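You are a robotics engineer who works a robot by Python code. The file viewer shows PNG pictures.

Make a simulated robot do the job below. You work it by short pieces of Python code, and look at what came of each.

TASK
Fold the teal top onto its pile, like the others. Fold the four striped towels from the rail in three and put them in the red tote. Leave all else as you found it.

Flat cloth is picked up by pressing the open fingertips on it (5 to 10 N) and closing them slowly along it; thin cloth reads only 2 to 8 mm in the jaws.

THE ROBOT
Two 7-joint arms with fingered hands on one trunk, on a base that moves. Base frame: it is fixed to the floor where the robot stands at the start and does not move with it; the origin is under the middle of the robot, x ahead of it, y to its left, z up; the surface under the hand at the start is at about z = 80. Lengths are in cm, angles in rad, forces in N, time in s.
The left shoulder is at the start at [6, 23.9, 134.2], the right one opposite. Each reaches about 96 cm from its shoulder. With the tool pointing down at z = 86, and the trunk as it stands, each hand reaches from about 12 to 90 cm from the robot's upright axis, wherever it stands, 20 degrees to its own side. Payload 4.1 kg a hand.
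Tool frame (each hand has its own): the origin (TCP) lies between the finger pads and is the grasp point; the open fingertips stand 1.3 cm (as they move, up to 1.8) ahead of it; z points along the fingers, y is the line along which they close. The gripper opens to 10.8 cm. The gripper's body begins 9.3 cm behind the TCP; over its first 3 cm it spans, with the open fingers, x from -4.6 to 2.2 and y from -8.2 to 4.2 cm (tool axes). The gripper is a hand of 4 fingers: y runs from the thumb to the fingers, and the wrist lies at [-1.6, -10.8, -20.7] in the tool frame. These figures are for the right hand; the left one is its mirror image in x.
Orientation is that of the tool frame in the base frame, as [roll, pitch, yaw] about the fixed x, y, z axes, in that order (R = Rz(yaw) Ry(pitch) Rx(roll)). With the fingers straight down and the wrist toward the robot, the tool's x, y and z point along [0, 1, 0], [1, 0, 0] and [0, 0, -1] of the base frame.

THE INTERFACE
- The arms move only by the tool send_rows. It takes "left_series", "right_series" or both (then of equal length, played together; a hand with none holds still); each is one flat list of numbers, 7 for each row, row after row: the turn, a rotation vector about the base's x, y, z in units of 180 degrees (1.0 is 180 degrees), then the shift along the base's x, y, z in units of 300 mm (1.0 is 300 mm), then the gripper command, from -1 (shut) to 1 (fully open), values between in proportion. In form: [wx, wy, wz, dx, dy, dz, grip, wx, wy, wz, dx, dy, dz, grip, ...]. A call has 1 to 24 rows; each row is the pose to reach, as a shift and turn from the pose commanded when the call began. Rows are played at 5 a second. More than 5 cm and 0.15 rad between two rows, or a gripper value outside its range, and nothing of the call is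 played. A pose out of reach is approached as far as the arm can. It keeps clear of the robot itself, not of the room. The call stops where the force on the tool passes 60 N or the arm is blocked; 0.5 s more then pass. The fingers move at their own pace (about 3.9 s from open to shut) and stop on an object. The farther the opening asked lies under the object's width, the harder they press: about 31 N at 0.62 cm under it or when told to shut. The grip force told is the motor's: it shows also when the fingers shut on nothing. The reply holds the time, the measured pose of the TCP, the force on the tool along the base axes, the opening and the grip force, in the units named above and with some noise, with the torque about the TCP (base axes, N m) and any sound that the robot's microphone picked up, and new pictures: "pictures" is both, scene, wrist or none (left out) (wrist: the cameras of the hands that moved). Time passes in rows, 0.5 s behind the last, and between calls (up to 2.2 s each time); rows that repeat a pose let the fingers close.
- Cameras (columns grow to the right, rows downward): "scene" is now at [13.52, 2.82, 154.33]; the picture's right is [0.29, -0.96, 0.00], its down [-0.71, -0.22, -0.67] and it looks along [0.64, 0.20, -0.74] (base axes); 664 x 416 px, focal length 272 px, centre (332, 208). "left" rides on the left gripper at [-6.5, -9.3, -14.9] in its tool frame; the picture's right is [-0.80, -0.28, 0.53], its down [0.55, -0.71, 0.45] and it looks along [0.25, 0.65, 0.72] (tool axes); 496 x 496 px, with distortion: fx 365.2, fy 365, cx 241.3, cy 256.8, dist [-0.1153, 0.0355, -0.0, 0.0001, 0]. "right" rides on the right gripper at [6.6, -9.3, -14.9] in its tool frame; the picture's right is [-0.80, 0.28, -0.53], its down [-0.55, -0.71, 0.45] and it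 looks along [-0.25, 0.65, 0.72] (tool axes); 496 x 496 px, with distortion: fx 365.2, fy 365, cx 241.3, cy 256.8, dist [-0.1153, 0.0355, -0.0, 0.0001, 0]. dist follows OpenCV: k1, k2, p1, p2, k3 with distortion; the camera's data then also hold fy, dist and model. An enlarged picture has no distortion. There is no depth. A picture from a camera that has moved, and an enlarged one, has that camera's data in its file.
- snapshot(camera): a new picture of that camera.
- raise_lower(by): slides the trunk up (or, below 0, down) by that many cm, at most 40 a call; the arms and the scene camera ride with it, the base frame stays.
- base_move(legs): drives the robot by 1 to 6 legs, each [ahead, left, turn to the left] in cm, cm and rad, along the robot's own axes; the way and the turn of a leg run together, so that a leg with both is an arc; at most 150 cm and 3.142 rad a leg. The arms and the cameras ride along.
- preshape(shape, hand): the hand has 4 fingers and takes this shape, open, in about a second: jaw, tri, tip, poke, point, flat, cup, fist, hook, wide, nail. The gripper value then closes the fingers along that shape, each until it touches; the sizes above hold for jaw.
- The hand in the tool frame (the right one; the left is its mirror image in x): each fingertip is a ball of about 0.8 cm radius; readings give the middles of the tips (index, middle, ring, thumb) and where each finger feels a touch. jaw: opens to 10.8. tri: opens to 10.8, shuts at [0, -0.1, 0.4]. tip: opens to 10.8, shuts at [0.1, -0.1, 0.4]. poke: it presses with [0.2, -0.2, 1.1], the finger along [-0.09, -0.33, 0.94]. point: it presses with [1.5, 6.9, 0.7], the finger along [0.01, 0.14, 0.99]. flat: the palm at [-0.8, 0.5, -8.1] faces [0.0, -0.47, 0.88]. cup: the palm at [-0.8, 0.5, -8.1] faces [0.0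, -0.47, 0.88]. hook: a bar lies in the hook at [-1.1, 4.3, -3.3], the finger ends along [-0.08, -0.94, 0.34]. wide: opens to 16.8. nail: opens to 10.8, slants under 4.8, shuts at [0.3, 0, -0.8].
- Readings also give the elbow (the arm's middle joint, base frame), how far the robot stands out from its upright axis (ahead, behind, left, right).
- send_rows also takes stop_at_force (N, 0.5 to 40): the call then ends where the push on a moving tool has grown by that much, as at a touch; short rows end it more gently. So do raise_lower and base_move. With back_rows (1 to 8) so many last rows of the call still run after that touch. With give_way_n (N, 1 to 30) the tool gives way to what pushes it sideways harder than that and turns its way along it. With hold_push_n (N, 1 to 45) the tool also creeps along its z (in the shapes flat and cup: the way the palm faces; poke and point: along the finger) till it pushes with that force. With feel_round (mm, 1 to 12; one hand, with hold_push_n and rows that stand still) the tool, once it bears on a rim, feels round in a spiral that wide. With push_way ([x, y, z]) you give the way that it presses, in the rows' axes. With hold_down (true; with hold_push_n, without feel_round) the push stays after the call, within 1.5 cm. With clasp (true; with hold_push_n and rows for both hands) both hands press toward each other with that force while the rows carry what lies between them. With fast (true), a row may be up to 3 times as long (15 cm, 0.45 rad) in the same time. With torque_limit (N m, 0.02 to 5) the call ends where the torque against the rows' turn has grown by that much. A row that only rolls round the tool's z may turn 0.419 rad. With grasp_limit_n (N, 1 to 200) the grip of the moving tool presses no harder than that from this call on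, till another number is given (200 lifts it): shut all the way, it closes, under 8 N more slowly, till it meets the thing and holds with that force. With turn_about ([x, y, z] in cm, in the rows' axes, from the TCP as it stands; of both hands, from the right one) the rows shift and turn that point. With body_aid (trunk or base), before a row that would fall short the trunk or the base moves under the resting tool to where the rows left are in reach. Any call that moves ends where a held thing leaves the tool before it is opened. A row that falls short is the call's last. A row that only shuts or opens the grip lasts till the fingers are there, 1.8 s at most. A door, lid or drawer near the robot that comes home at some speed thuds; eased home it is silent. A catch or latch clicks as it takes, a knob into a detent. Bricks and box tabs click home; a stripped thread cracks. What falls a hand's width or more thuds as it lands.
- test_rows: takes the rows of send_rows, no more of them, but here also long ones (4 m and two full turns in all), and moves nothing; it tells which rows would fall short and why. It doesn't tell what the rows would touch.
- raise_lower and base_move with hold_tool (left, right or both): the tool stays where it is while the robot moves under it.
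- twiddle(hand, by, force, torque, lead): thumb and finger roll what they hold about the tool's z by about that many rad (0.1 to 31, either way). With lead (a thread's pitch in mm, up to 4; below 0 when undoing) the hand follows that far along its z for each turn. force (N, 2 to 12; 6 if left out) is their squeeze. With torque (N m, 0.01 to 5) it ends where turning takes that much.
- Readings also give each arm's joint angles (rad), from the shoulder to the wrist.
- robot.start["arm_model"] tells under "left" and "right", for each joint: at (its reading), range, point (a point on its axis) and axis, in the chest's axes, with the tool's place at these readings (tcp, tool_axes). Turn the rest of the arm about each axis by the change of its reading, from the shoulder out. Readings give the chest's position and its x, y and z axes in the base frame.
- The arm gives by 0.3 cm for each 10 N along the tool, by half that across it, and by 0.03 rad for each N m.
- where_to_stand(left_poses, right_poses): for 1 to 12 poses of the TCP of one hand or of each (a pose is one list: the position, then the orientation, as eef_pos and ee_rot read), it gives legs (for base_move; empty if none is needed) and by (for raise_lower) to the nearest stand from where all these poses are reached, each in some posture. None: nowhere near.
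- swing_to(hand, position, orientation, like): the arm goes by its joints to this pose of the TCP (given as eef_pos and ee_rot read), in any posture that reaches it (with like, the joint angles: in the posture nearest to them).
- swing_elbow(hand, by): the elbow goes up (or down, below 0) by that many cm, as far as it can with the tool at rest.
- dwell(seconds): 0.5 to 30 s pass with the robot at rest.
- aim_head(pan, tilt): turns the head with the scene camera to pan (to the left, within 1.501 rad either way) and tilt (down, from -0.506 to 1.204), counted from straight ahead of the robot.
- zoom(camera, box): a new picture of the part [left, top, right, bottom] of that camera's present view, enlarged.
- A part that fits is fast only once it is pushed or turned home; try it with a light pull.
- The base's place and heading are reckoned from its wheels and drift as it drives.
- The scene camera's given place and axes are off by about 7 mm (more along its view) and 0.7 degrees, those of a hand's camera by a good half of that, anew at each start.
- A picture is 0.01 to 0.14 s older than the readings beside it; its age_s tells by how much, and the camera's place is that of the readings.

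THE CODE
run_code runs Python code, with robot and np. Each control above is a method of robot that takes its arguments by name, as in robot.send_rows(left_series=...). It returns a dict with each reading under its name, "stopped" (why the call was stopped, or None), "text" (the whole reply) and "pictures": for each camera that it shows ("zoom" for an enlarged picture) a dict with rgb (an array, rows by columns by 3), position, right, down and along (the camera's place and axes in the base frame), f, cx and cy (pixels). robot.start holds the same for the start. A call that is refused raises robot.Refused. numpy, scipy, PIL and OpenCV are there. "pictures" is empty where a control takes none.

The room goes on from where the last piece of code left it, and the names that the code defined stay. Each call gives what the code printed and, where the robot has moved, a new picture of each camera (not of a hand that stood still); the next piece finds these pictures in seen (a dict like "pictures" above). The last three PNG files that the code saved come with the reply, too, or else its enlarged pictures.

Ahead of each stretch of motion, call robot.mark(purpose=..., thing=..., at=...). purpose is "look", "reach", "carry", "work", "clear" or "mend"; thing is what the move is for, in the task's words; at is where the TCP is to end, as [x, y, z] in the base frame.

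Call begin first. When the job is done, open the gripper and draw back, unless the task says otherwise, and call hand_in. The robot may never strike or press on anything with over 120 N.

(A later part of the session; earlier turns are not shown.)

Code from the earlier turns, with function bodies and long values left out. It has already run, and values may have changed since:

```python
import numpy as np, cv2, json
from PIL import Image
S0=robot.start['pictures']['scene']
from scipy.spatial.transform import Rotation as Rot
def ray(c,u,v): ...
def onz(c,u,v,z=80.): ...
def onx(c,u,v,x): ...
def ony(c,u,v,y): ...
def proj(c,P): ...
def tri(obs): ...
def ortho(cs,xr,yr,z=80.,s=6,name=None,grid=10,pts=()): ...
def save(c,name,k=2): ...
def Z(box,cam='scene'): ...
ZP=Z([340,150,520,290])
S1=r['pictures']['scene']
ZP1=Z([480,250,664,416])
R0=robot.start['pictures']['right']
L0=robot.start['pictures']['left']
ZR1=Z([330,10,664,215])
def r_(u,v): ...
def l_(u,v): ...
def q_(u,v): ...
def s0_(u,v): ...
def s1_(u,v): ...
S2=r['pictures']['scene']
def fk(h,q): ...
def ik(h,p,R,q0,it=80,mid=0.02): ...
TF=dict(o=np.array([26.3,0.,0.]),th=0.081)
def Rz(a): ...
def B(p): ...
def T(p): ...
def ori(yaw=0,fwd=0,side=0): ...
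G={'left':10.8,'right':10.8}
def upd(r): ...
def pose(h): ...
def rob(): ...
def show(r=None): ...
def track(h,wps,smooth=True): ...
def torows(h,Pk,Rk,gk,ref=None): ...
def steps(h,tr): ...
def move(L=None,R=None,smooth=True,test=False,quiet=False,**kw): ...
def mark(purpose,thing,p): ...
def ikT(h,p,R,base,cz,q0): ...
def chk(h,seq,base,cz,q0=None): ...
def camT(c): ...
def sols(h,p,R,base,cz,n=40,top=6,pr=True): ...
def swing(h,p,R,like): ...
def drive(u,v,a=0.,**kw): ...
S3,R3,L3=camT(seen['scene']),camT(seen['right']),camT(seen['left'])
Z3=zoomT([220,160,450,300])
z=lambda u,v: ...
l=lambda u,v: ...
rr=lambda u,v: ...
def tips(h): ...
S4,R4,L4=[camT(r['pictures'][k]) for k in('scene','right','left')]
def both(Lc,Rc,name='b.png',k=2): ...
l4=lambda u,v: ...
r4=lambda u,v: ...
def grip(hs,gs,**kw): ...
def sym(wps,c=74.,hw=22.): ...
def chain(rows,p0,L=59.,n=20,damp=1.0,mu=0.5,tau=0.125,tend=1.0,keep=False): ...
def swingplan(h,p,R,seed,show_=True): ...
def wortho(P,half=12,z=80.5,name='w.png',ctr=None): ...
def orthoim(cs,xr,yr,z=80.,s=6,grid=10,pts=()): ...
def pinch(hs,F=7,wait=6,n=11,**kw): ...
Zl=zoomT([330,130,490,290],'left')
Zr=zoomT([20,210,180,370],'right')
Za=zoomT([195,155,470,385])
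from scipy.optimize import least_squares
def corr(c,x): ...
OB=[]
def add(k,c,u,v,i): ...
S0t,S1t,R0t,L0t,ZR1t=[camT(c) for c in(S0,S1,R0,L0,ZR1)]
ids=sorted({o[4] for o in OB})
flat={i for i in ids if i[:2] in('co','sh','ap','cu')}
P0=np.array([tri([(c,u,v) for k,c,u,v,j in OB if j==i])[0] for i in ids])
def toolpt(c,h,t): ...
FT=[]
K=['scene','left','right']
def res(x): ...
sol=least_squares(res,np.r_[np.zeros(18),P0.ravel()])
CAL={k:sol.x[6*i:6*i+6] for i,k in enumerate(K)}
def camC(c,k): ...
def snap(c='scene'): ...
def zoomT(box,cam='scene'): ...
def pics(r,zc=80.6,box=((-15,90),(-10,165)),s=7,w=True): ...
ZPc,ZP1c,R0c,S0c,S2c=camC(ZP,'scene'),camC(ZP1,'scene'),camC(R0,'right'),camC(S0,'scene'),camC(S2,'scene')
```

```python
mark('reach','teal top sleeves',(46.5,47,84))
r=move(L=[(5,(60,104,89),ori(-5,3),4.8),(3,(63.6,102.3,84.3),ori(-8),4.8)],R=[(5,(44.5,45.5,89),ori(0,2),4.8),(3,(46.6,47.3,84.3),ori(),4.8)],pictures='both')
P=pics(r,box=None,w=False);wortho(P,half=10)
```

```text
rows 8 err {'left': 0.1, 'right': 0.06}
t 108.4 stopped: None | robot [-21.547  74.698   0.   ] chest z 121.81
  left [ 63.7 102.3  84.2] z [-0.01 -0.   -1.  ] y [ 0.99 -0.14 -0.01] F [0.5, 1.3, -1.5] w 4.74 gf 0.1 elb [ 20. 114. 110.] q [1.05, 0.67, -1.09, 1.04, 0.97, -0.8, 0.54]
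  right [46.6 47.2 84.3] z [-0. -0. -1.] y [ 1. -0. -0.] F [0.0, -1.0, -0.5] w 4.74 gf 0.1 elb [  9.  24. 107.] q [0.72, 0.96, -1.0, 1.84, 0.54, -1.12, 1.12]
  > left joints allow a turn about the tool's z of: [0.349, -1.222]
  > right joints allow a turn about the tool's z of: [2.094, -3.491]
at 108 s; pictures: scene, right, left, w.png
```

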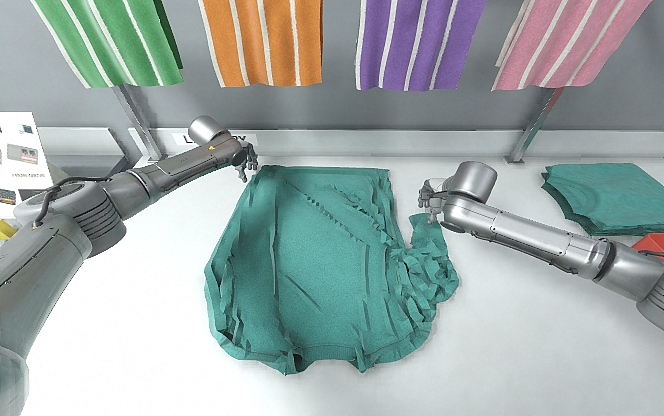

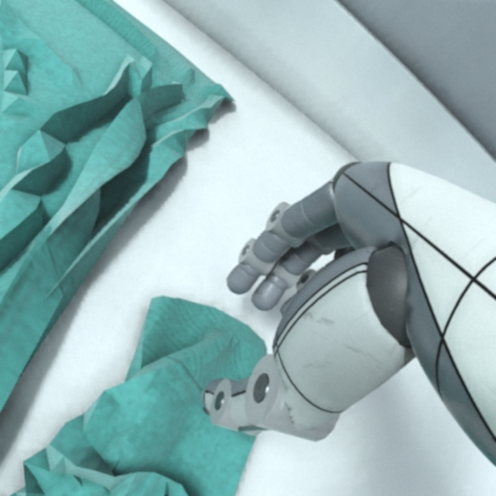

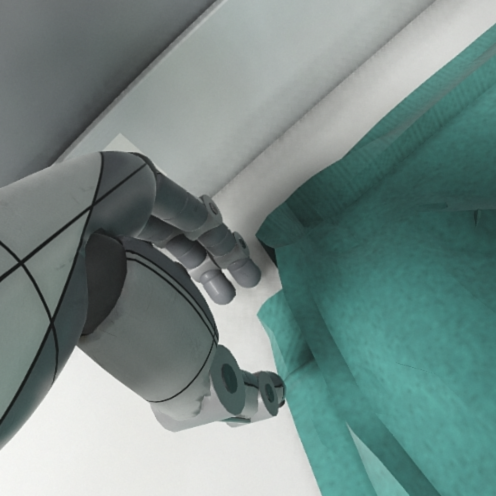

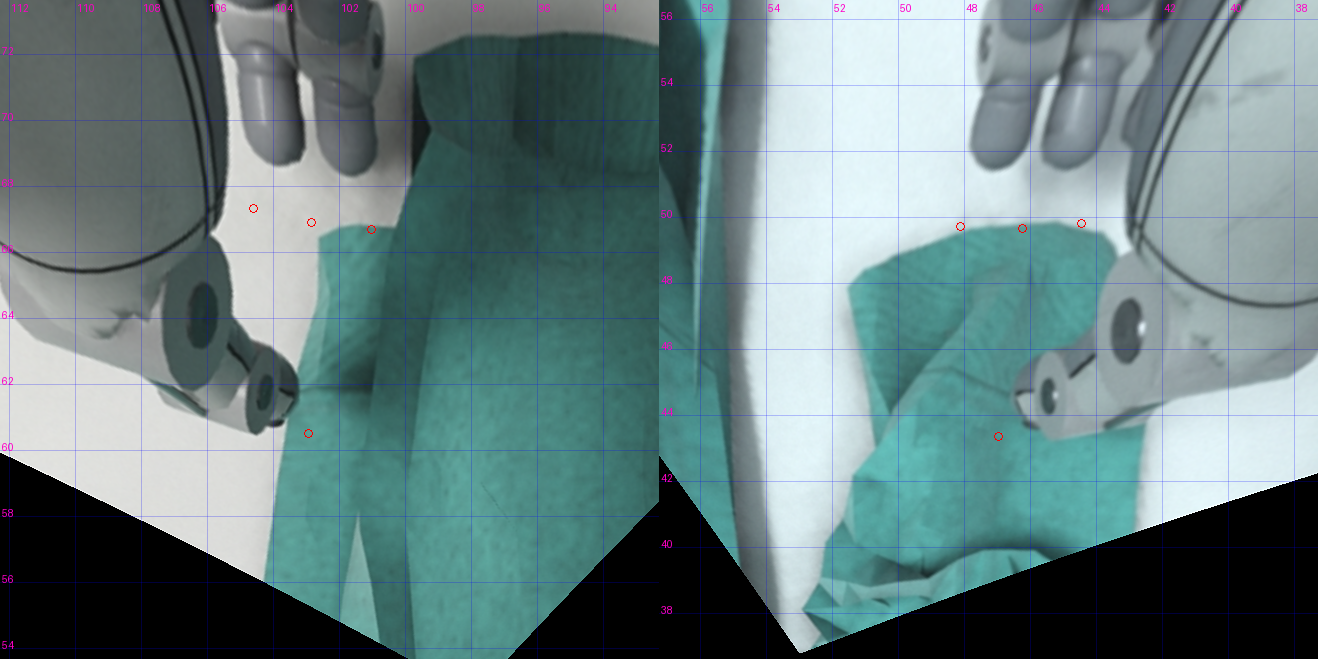

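```python
def pinch2(sl,F=7,wait=6,ns=4,n=10,**kw):
    ser={}
    for h,d in sl.items():
        d=Rz(TF['th'])@np.array([d[0],d[1],0.])/30;g=G[h];rows=[]
        fs=[0]*wait+list(np.linspace(0,1,ns+1)[1:])+[1]*(n+2);gs=[g]*(wait+ns)+list(np.linspace(g,0,n+1)[1:])+[0,0]
        for f,gg in zip(fs,gs): rows+=[0,0,0,*(d*f),gg/5.4-1]
        ser[h+'_series']=[float(x) for x in rows];G[h]=0.
    r=upd(robot.send_rows(**ser,hold_push_n=F,**kw));show(r);return r
r=move(L=[(1,(63.3,102.4,82.6),None,None)],R=[(1,(46.7,47.3,82.6),None,None)],quiet=True)
r=pinch2(dict(left=(-0.3,3.0),right=(0,0)),F=6,pictures='both')
P=pics(r,box=None)
```

```text
t 117.2 stopped: None | robot [-21.536  74.707   0.   ] chest z 121.83
  left [ 63.  105.6  81.3] z [ 0. -0. -1.] y [ 0.99 -0.14  0.  ] F [-1.0, 3.0, 7.4] w 0.26 gf 30.5 elb [ 19. 115. 109.] q [1.01, 0.68, -1.08, 0.98, 0.99, -0.74, 0.46]
  right [46.7 47.4 81.3] z [ 0. -0. -1.] y [ 1. -0.  0.] F [0.9, -2.2, 8.4] w 0.19 gf 30.5 elb [  9.  25. 105.] q [0.68, 0.91, -1.0, 1.77, 0.49, -1.07, 1.11]
  > left_mean force: [1.38, 0.35, 5.9]
  > left_touch: [[-1.0, 1.58, 1.37], -, -, -]
  > right_mean force: [0.57, -0.46, 5.98]
  > right_touch: [[0.82, 1.25, 1.3], -, -, -]
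  > left joints allow a turn about the tool's z of: [0.349, -1.222]
  > right joints allow a turn about the tool's z of: [2.269, -2.443]
at 117 s; pictures: scene, right, left, b.png
```

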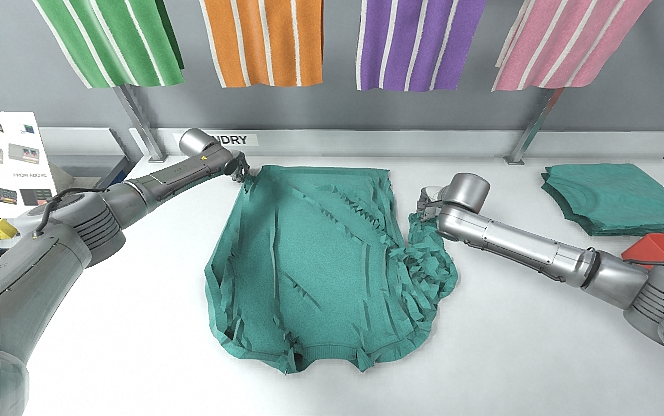

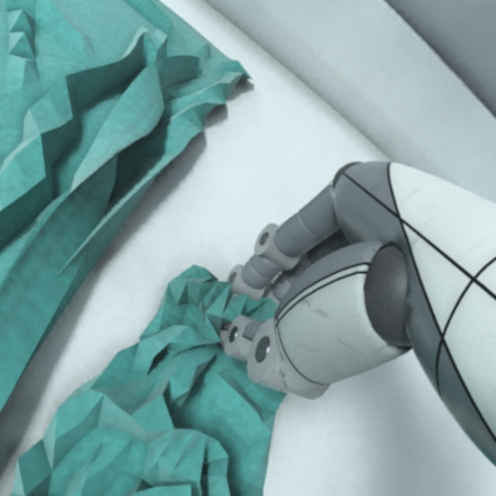

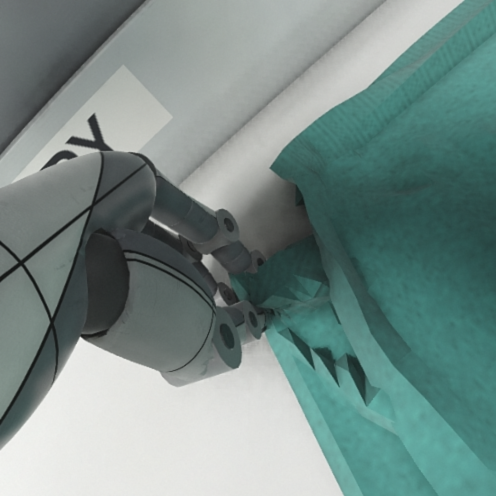

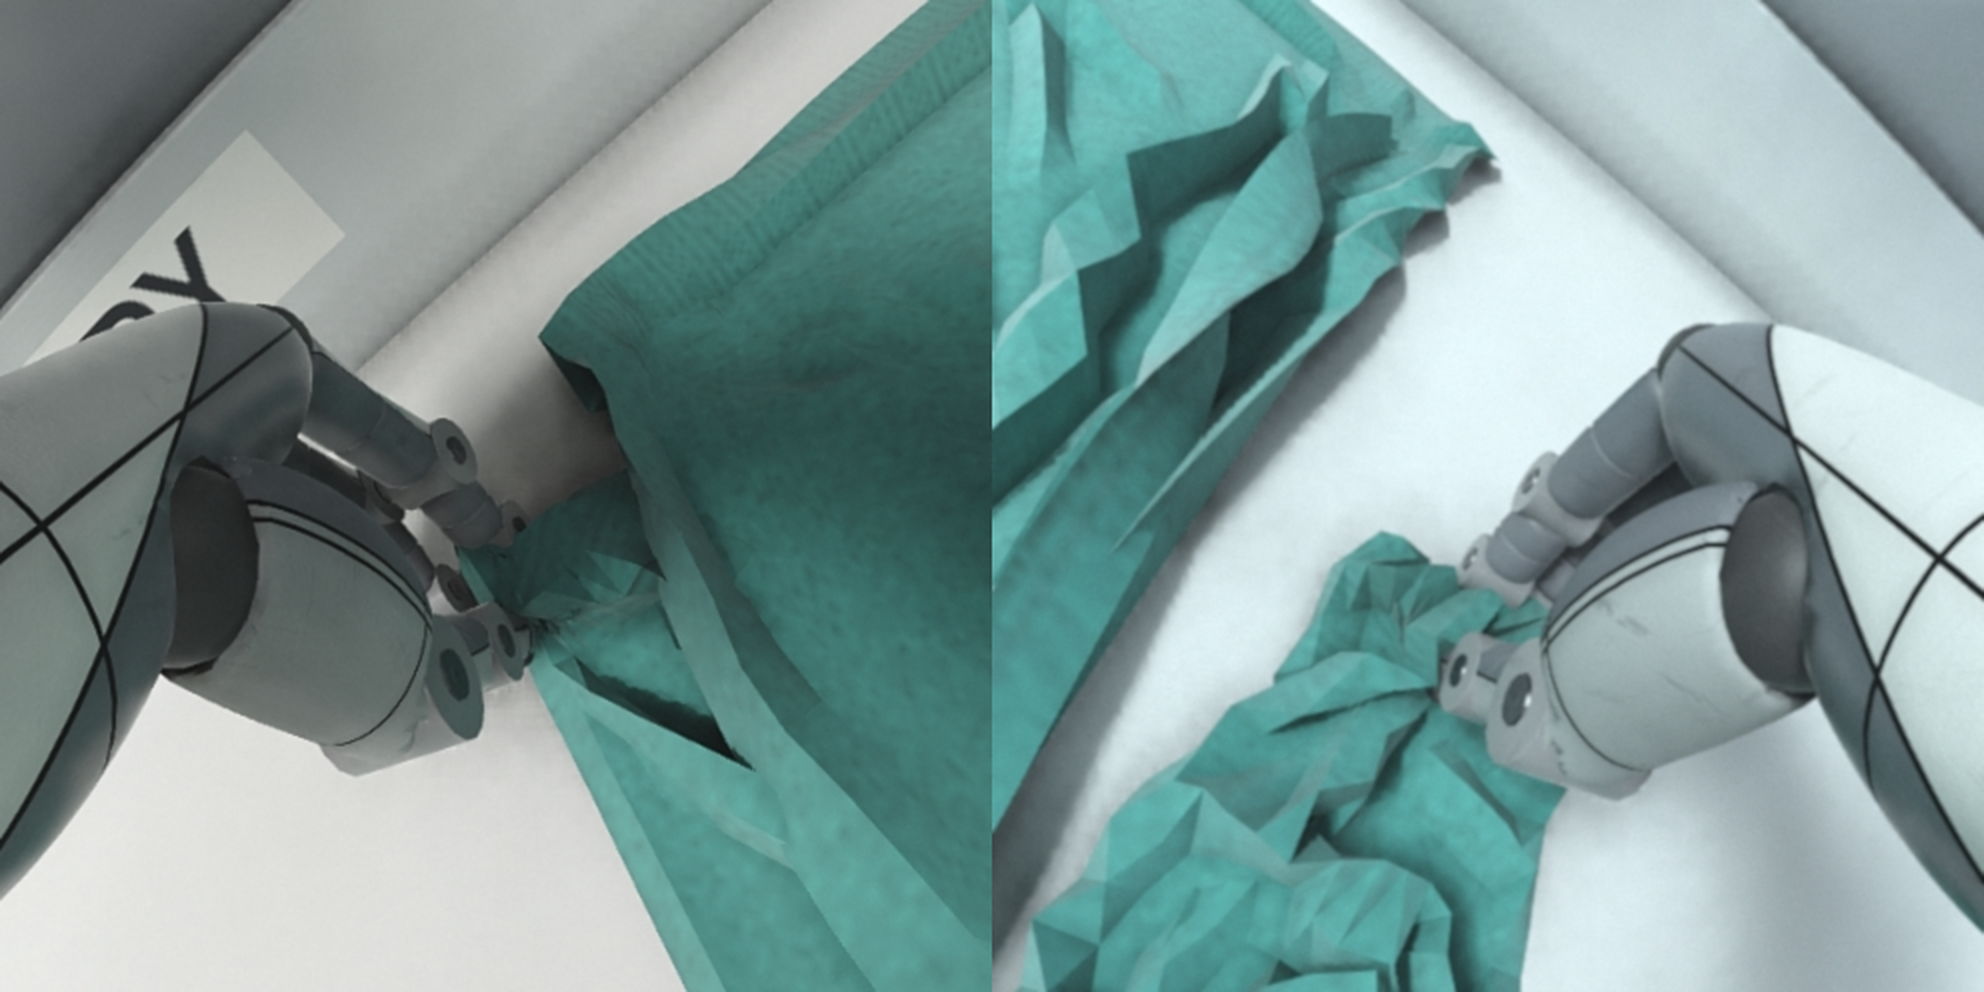

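```python
mark('work','teal top sleeves',(49,13,84))
kw=dict(L=[(4,(62,115,83.5),ori(8,5),None),(6,(55,133,84),ori(32,10),None),(5,(46.5,143,84),ori(50,12),None)],R=[(4,(50,40,86),ori(-12,5),None),(6,(52,24,85),ori(-35,10),None),(5,(49.5,12.5,84),ori(-50,12),None)])
r=move(**kw,test=True)
if 'every row' in r['text']:
    r=move(**kw,pictures='both');P=pics(r,w=False);save(P['scene'],'a.png')
```

```text
N 15 every row is in reach
left fingertips at the last pose, as now bent (base frame): [[62.9, 146.5, 83.3], [60.3, 146.7, 83.5], [59.1, 148.0, 83.6], [61.4, 146.1, 83.7]]
right fingertips at the last pose, as now bent (base frame): [[76.2, 16.5, 83.4], [74.5, 15.1, 83.4], [73.1, 14.2, 83.6], [74.7, 16.7, 83.6]]
rows 15 err {'left': 0.53, 'right': 0.38}
t 120.8 stopped: None | robot [-21.547  74.698   0.   ] chest z 121.8
  left [ 46.4 142.8  83.5] z [ 0.13  0.16 -0.98] y [0.63 0.75 0.2 ] F [2.6, 0.0, -0.9] w 0.0 gf 31.1 elb [  2. 131. 108.] q [0.51, 1.12, -0.75, 1.28, 0.37, -0.97, 1.46]
  right [49.5 12.5 83.6] z [ 0.12 -0.15 -0.98] y [ 0.63 -0.75  0.2 ] F [-0.8, 0.3, -0.3] w 0.1 gf 31.2 elb [  5.  21. 107.] q [0.59, 1.04, -0.79, 1.31, 0.34, -1.08, 1.5]
  > left joints allow a turn about the tool's z of: [0.873, -1.222]
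  > right joints allow a turn about the tool's z of: [1.222, -0.873]
at 121 s; pictures: scene, right, left, o.png, a.png
```

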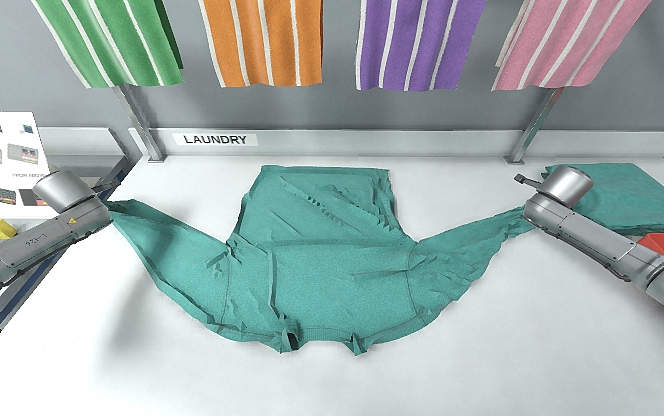

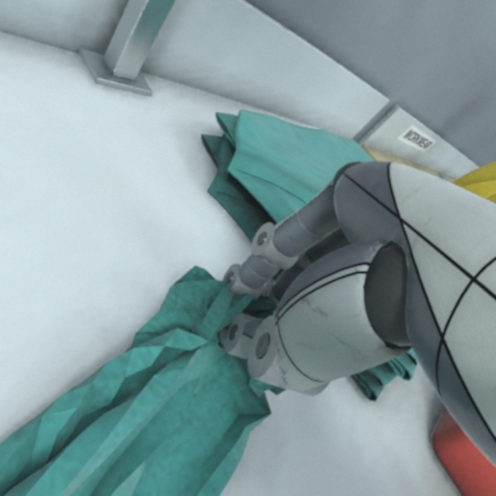

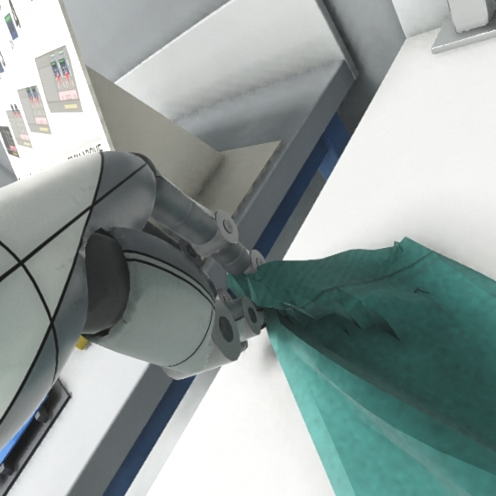

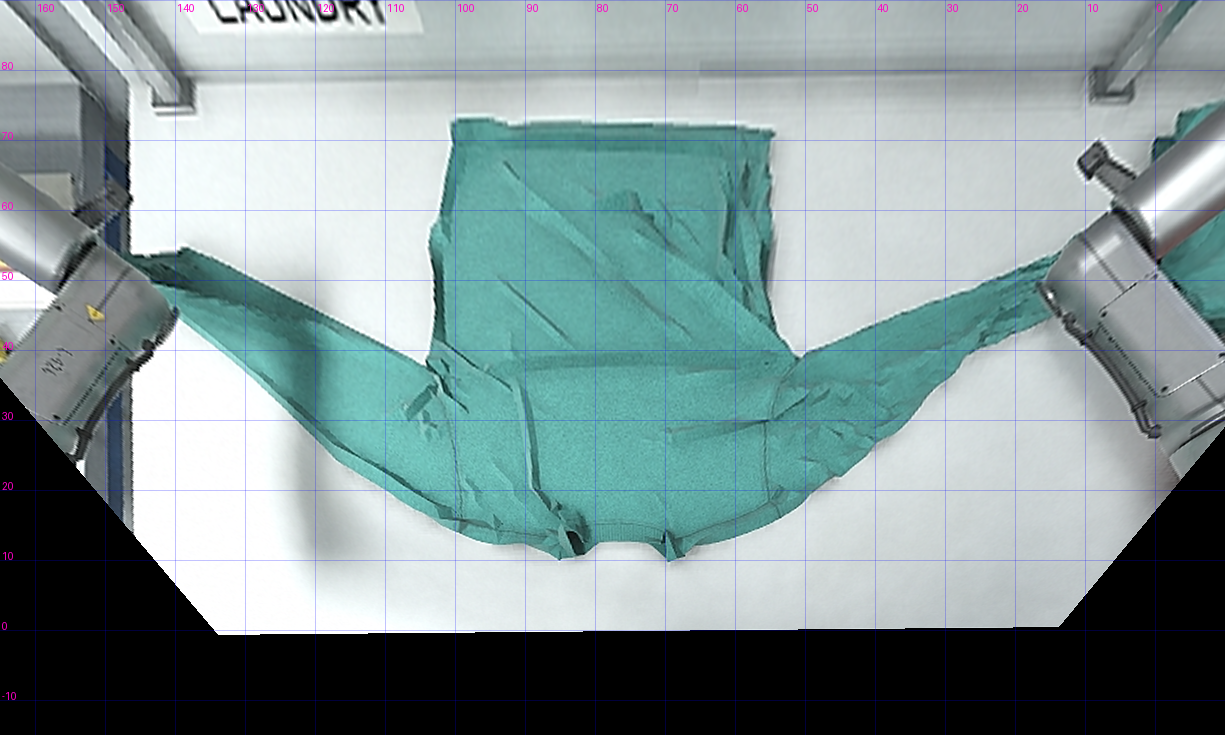

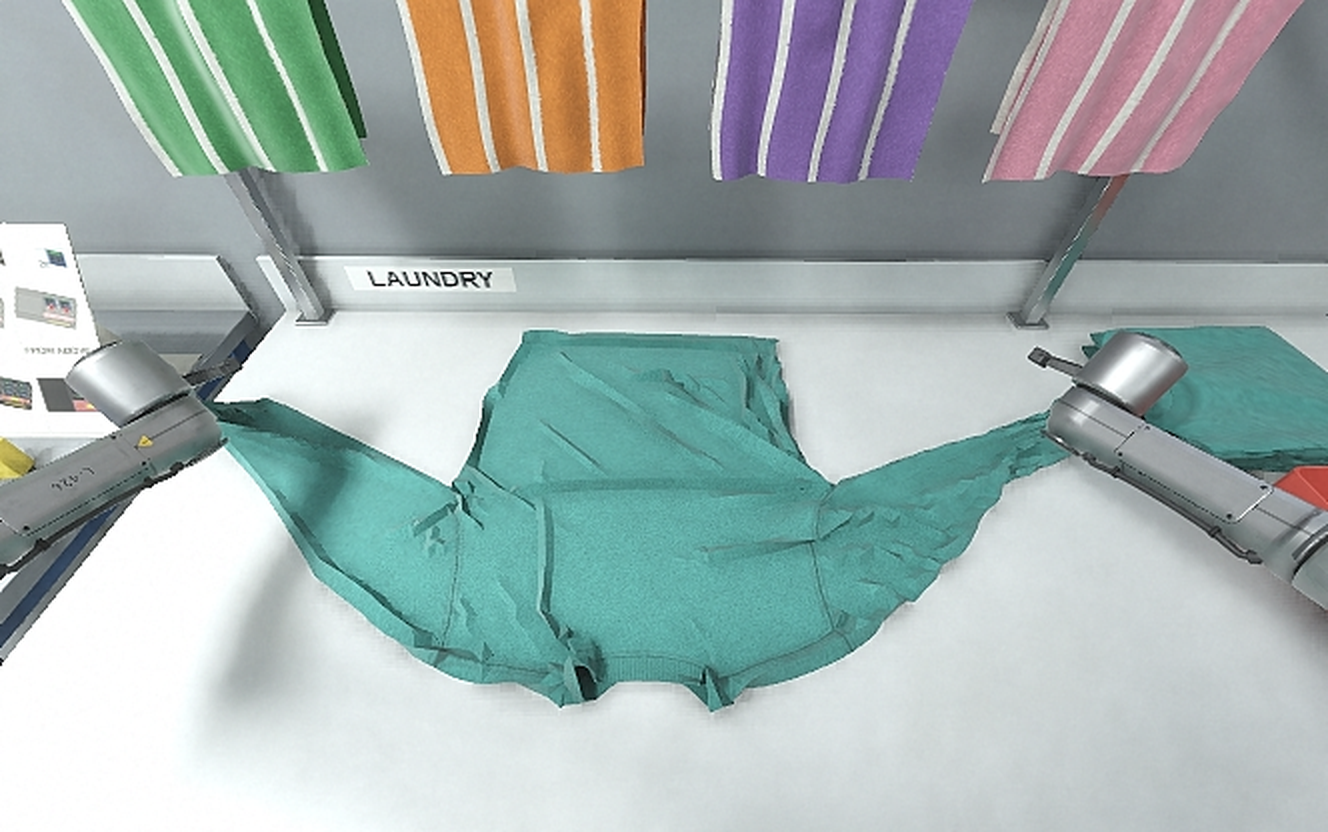

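```python
b=rob()
for yaw,fw,sd in((-60,-15,20),(-80,-25,30),(-100,-30,30),(-90,-40,30)):
    print(yaw,fw,sd)
    chk('right',[((47,28,99),ori(-55,0,10)),((46,48,106),ori((yaw-60)/2,fw*.6,sd*.8)),((48,68,98),ori(yaw,fw,sd)),((50,83,83.5),ori(yaw,fw,sd))],b,121.8)
```

```text
-60 -15 20
  right [47 28 99] err 0.0 0.00 margin 0.46 q [0.73, 1.16, -0.7, 1.82, 0.69, -1.55, 1.7] elb [  6.  19. 113.] wr [ 37.  34. 119.]
  right [ 46  48 106] err 0.0 0.00 margin 0.21 q [1.12, 1.04, -0.94, 2.01, 0.96, -1.8, 2.22] elb [ 15.  25. 119.] wr [ 36.  51. 127.]
  right [48 68 98] err 0.0 0.00 margin 0.25 q [1.18, 0.62, -1.12, 1.81, 0.85, -1.76, 2.5] elb [ 22.  38. 114.] wr [ 38.  69. 119.]
  right [50. 83. 84.] err 0.0 0.00 margin 0.42 q [1.06, 0.11, -1.13, 1.22, 0.51, -1.59, 2.41] elb [ 20.  56. 104.] wr [ 40.  84. 105.]
-80 -25 30
  right [47 28 99] err 0.0 0.00 margin 0.46 q [0.73, 1.16, -0.7, 1.82, 0.69, -1.55, 1.7] elb [  6.  19. 113.] wr [ 37.  34. 119.]
  right [ 46  48 106] err 0.0 0.00 margin 0.17 q [1.01, 1.0, -0.81, 2.04, 0.91, -1.83, 2.43] elb [ 14.  25. 116.] wr [ 35.  50. 126.]
  right [48 68 98] err 0.0 0.00 margin 0.06 q [0.95, 0.44, -0.84, 1.82, 0.57, -1.95, 2.76] elb [ 20.  42. 104.] wr [ 36.  68. 118.]
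  right [50. 83. 84.] err 0.0 0.00 margin 0.33 q [0.84, -0.07, -0.78, 1.18, 0.09, -1.65, 2.62] elb [14. 60. 97.] wr [ 38.  83. 104.]
-100 -30 30
  right [47 28 99] err 0.0 0.00 margin 0.46 q [0.73, 1.16, -0.7, 1.82, 0.69, -1.55, 1.7] elb [  6.  19. 113.] wr [ 37.  34. 119.]
  right [ 46  48 106] err 0.0 0.00 margin 0.11 q [1.03, 0.98, -0.81, 2.02, 0.96, -1.9, 2.61] elb [ 15.  25. 116.] wr [ 35.  51. 127.]
  right [48 68 98] err 0.0 0.00 margin 0.03 q [0.79, -0.34, -0.04, 1.53, -0.58, -1.97, 2.18] elb [11. 67. 97.] wr [ 37.  71. 118.]
  right [50. 83. 84.] err 0.4 0.01 margin 0.03 q [0.8, -0.37, -0.32, 0.97, -0.39, -1.63, 2.7] elb [10. 69. 98.] wr [ 39.  86. 104.]
-90 -40 30
  right [47 28 99] err 0.0 0.00 margin 0.46 q [0.73, 1.16, -0.7, 1.82, 0.69, -1.55, 1.7] elb [  6.  19. 113.] wr [ 37.  34. 119.]
  right [ 46  48 106] err 0.0 0.00 margin 0.23 q [1.0, 1.03, -0.76, 2.01, 1.05, -1.78, 2.53] elb [ 14.  24. 116.] wr [ 36.  48. 127.]
  right [48 68 98] err 0.0 0.00 margin 0.07 q [0.84, 0.37, -0.64, 1.84, 0.54, -1.93, 2.87] elb [ 17.  43. 100.] wr [ 36.  65. 118.]
  right [50. 83. 84.] err 0.0 0.00 margin 0.27 q [0.74, -0.14, -0.58, 1.25, 0.04, -1.59, 2.71] elb [12. 61. 95.] wr [ 38.  80. 104.]
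at 121 s; pictures: none, as the robot has not moved
```

```python
mark('work','teal top right sleeve',(50,83,83))
Rw=[(5,(48.5,25,96),ori(-54,2,8),None),(6,(48,47,103),ori(-66,-14,20),None),(6,(49,69,95),ori(-75,-24,25),None),(5,(50,82.5,83.3),ori(-75,-20,22),None)]
r=move(R=Rw,test=True)
if 'every row' in r['text']:
    r=move(R=Rw,pictures='both');P=pics(r,w=False);save(P['scene'],'a.png')
```

```text
N 22 every row is in reach
right fingertips at the last pose, as now bent (base frame): [[70.9, 85.7, 82.9], [68.8, 85.5, 82.3], [67.1, 85.5, 82.1], [69.6, 86.4, 83.4]]
rows 22 err {'right': 0.06}
t 125.9 stopped: None | robot [-21.547  74.698   0.   ] chest z 121.93
  left [ 46.4 142.9  83.4] z [ 0.12  0.16 -0.98] y [0.63 0.75 0.2 ] F [-1.3, 1.6, 0.3] w 0.0 gf 31.3 elb [  2. 131. 108.] q [0.51, 1.12, -0.75, 1.28, 0.37, -0.97, 1.46]
  right [50.  82.6 83.3] z [ 0.27  0.4  -0.88] y [ 0.24 -0.91 -0.34] F [1.7, -1.9, -0.7] w 0.09 gf 30.9 elb [ 21.  55. 105.] q [1.1, 0.13, -1.19, 1.24, 0.63, -1.62, 2.74]
  > right joints allow a turn about the tool's z of: [1.047, -3.84]
at 126 s; pictures: scene, right, o.png, a.png
```

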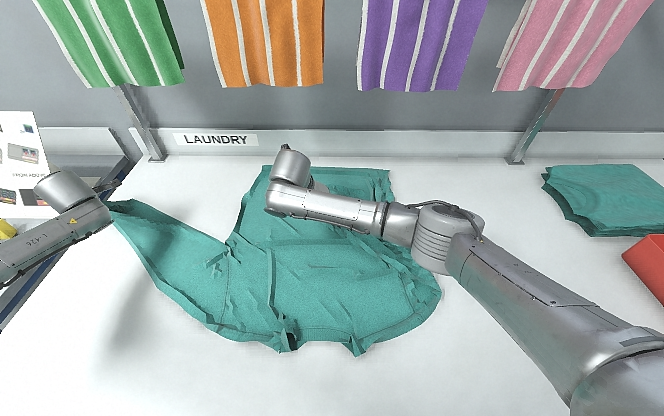

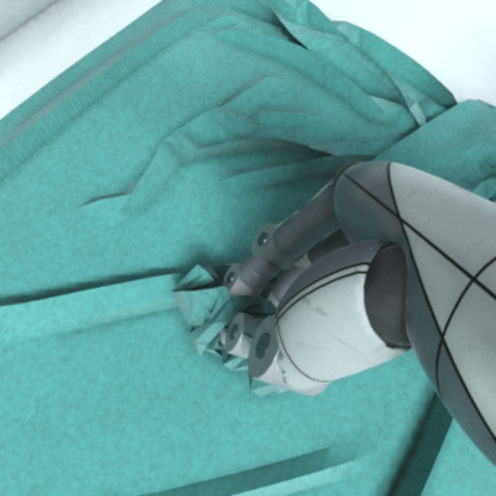

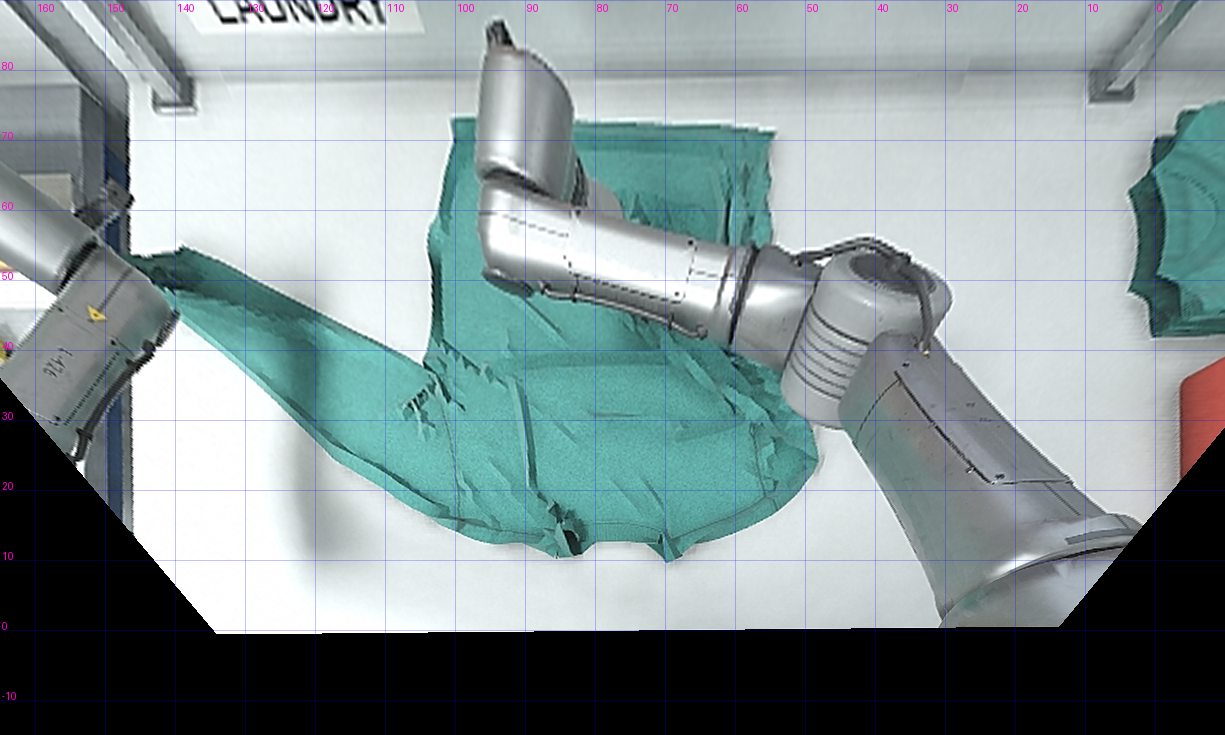

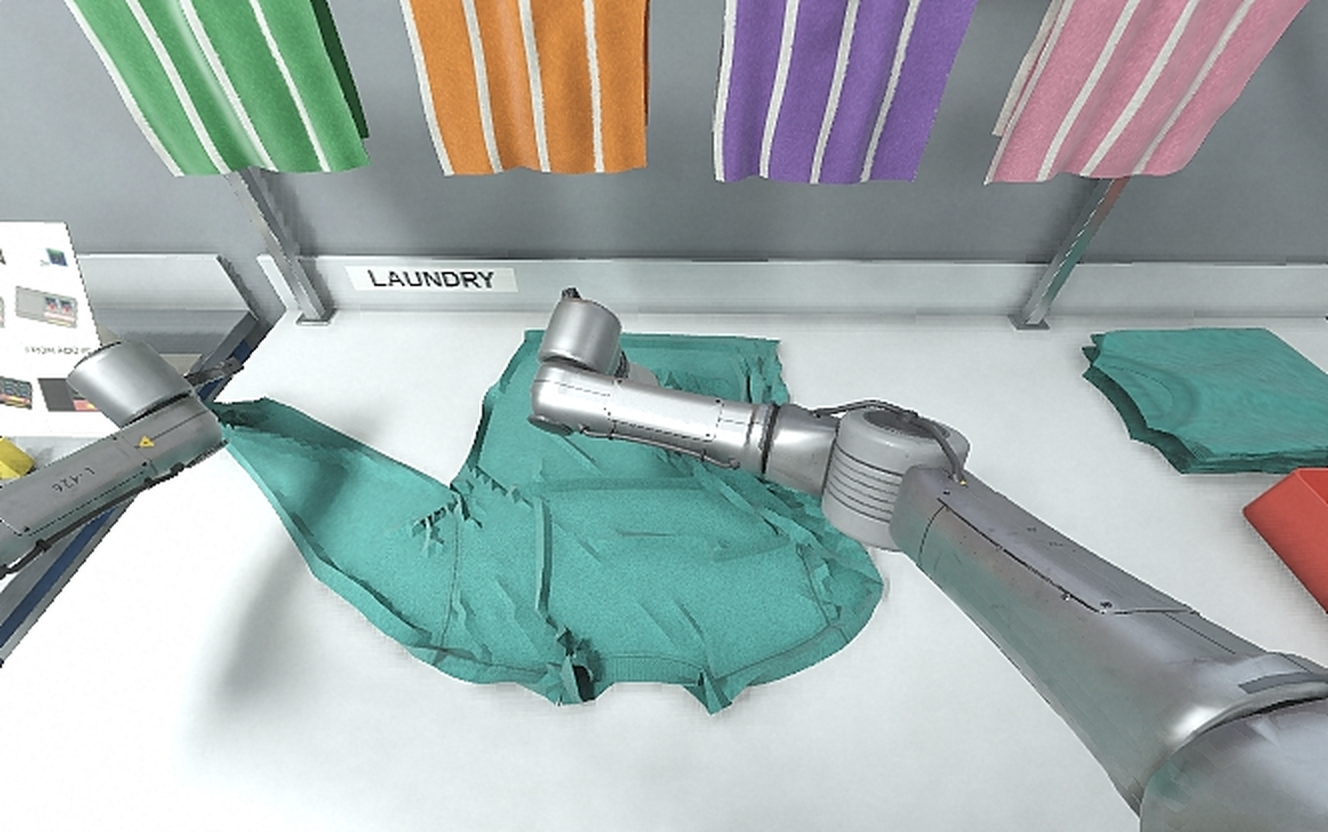

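```python
mark('clear','teal top right sleeve',(42,42,97))
Rw=[(4,(50.5,84,83.6),None,3.8),(3,(51.5,86.5,85.5),None,4.8),(3,(50,83,92),ori(-68,-15,18),4.8),(12,(42,38,98),ori(0,5,0),4.8)]
r=move(R=Rw,pictures='both');P=pics(r,w=False,box=None)
def look(box=(195,155,470,385),xr=(0,80),yr=(35,115),z=81,s=14):
    Za=zoomT(box);save(Za,'a.png');Image.fromarray(orthoim([snap(),Za],xr,yr,z=z,s=s,grid=5)).save('o.png');return Za
Za=look()
```

```text
rows 23 err {'right': 0.1}
t 131.1 stopped: None | robot [-21.547  74.698   0.   ] chest z 121.85
  left [ 46.4 142.8  83.5] z [ 0.12  0.16 -0.98] y [0.63 0.75 0.2 ] F [2.0, 1.0, 0.8] w 0.0 gf 30.7 elb [  2. 130. 108.] q [0.51, 1.12, -0.75, 1.27, 0.37, -0.96, 1.46]
  right [42.  37.9 98. ] z [ 0.09  0.   -1.  ] y [ 1.   -0.    0.09] F [1.4, -0.1, -0.6] w 4.61 gf 0.1 elb [  2.  16. 123.] q [0.92, 1.46, -1.17, 2.13, 0.72, -0.92, 1.24]
  > right joints allow a turn about the tool's z of: [1.92, -3.84]
at 131 s; pictures: scene, right, a.png, o.png
```

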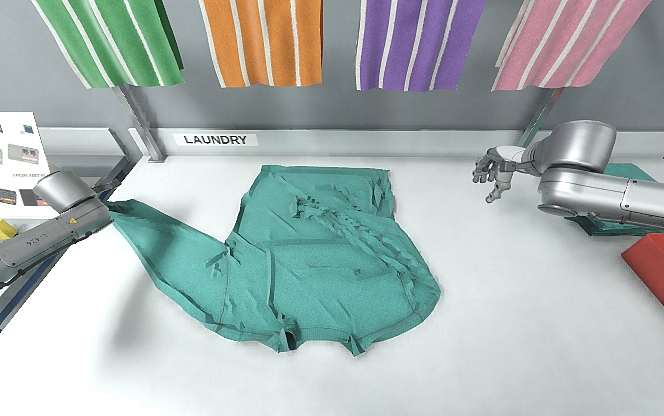

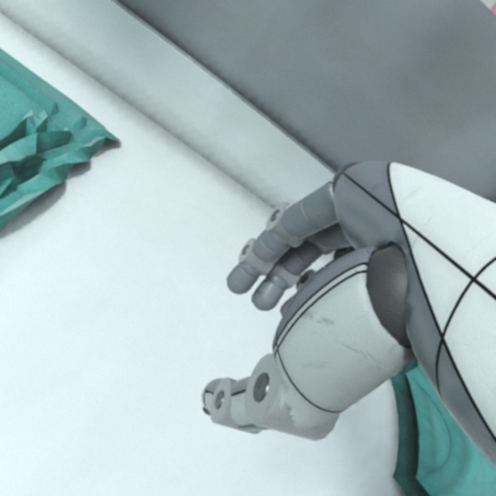

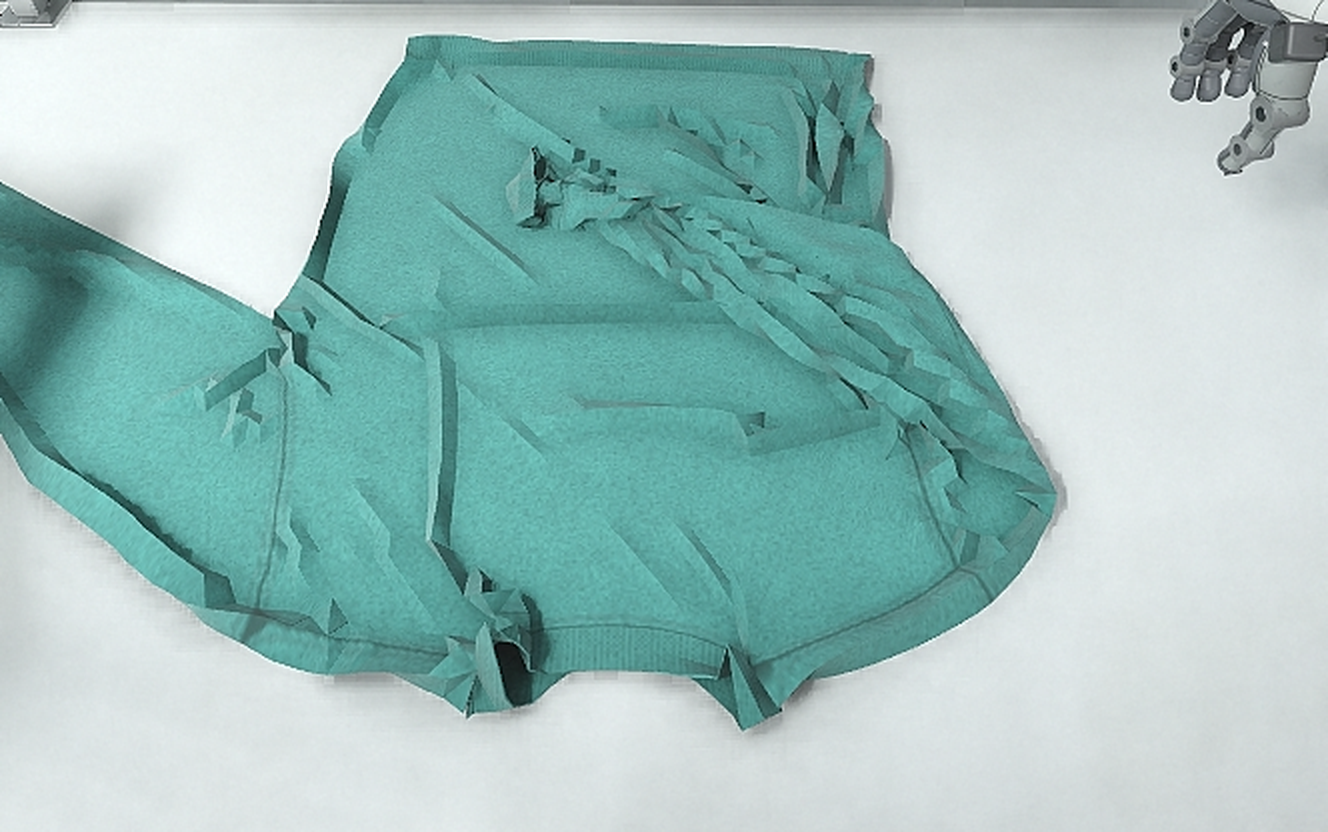

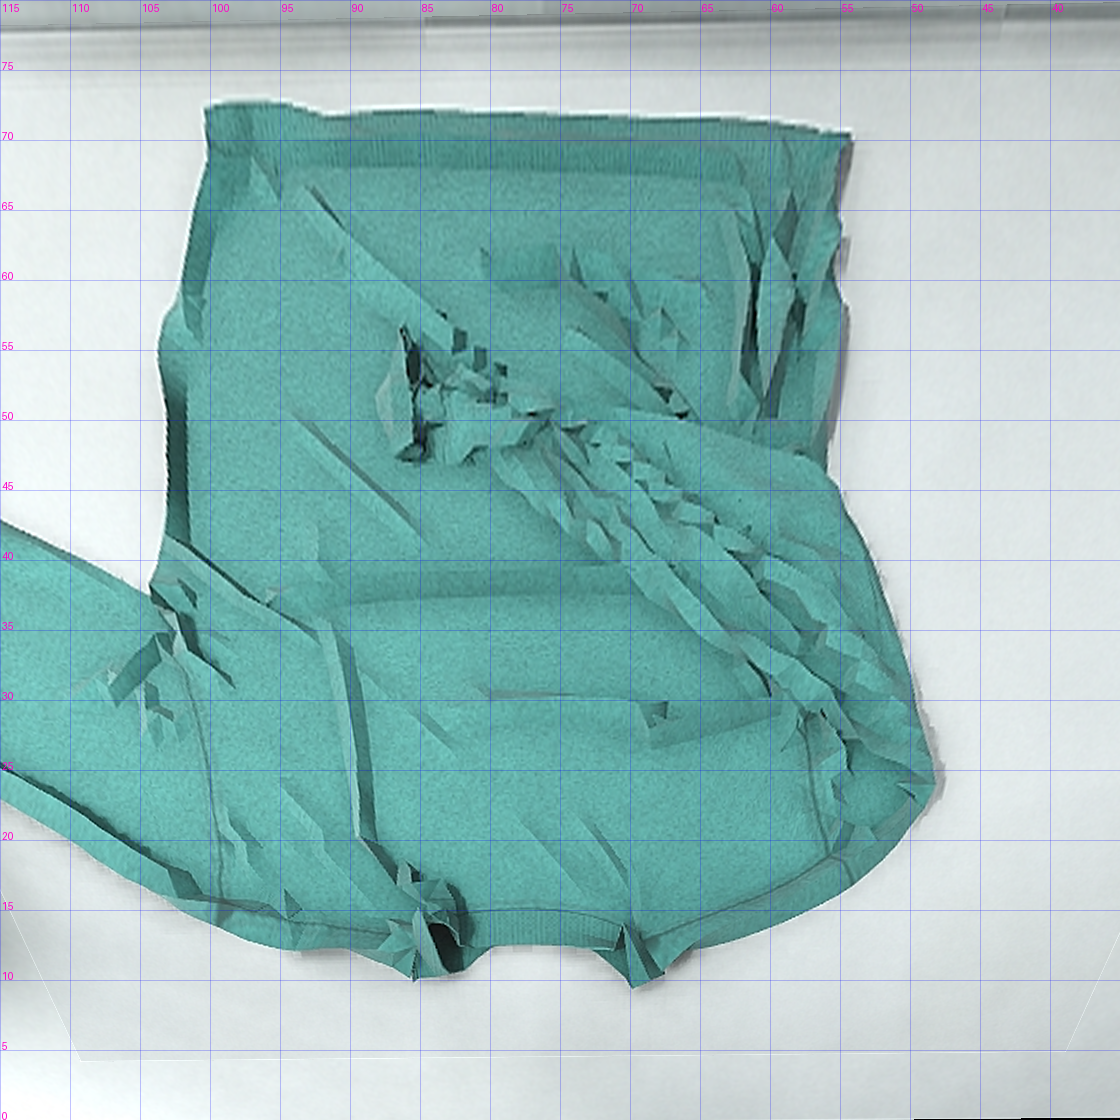

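```python
mark('work','teal top left sleeve',(46.5,72.5,84))
Lw=[(5,(45.5,130,95),ori(54,2,-8),None),(6,(45,108,102),ori(66,-14,-20),None),(6,(45.5,86,94.5),ori(80,-24,-25),None),(5,(46.5,72.5,84.3),ori(85,-20,-22),None)]
r=move(L=Lw,test=True)
if 'every row' in r['text']:
    r=move(L=Lw)
    mark('clear','teal top left sleeve',(42,105,98))
    r=move(L=[(4,(47,71,84.5),None,3.8),(3,(48,68.5,86.3),None,4.8),(3,(47,72,93),ori(75,-15,-18),4.8),(12,(42,112,98),ori(0,5,0),4.8)],pictures='both');Za=look()
```

```text
N 22 every row is in reach
left fingertips at the last pose, as now bent (base frame): [[68.3, 77.4, 83.6], [65.8, 75.5, 84.1], [64.3, 75.7, 83.3], [67.1, 76.5, 84.4]]
rows 22 err {'left': 0.18}
t 136.1 stopped: None | robot [-21.547  74.698   0.   ] chest z 121.85
  left [46.5 72.4 84.4] z [ 0.35 -0.35 -0.87] y [ 0.08  0.93 -0.35] F [1.5, 1.8, -3.5] w 0.0 gf 31.6 elb [ 20.  99. 102.] q [0.98, 0.24, -1.1, 1.5, 0.56, -1.83, 2.91]
  right [42.  37.9 98. ] z [ 0.08  0.   -1.  ] y [ 1.   -0.    0.08] F [0.6, -0.3, -0.3] w 4.61 gf 0.1 elb [  2.  16. 123.] q [0.92, 1.46, -1.17, 2.13, 0.72, -0.93, 1.24]
  > left joints allow a turn about the tool's z of: [6.283, -0.524]
rows 23 err {'left': 0.14}
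t 141.3 stopped: None | robot [-21.547  74.698   0.   ] chest z 122.01
  left [ 42.  112.1  97.9] z [ 0.09  0.   -1.  ] y [ 1.   -0.01  0.09] F [0.5, 2.0, 0.4] w 4.57 gf 0.0 elb [  2. 134. 123.] q [0.91, 1.47, -1.16, 2.12, 0.72, -0.9, 1.22]
  right [42.  37.9 98. ] z [ 0.08  0.   -1.  ] y [ 1.   -0.    0.08] F [0.1, -0.7, 0.7] w 4.61 gf 0.1 elb [  2.  16. 123.] q [0.92, 1.45, -1.17, 2.13, 0.72, -0.92, 1.24]
  > left joints allow a turn about the tool's z of: [3.84, -1.92]
at 141 s; pictures: scene, left, a.png, o.png
```

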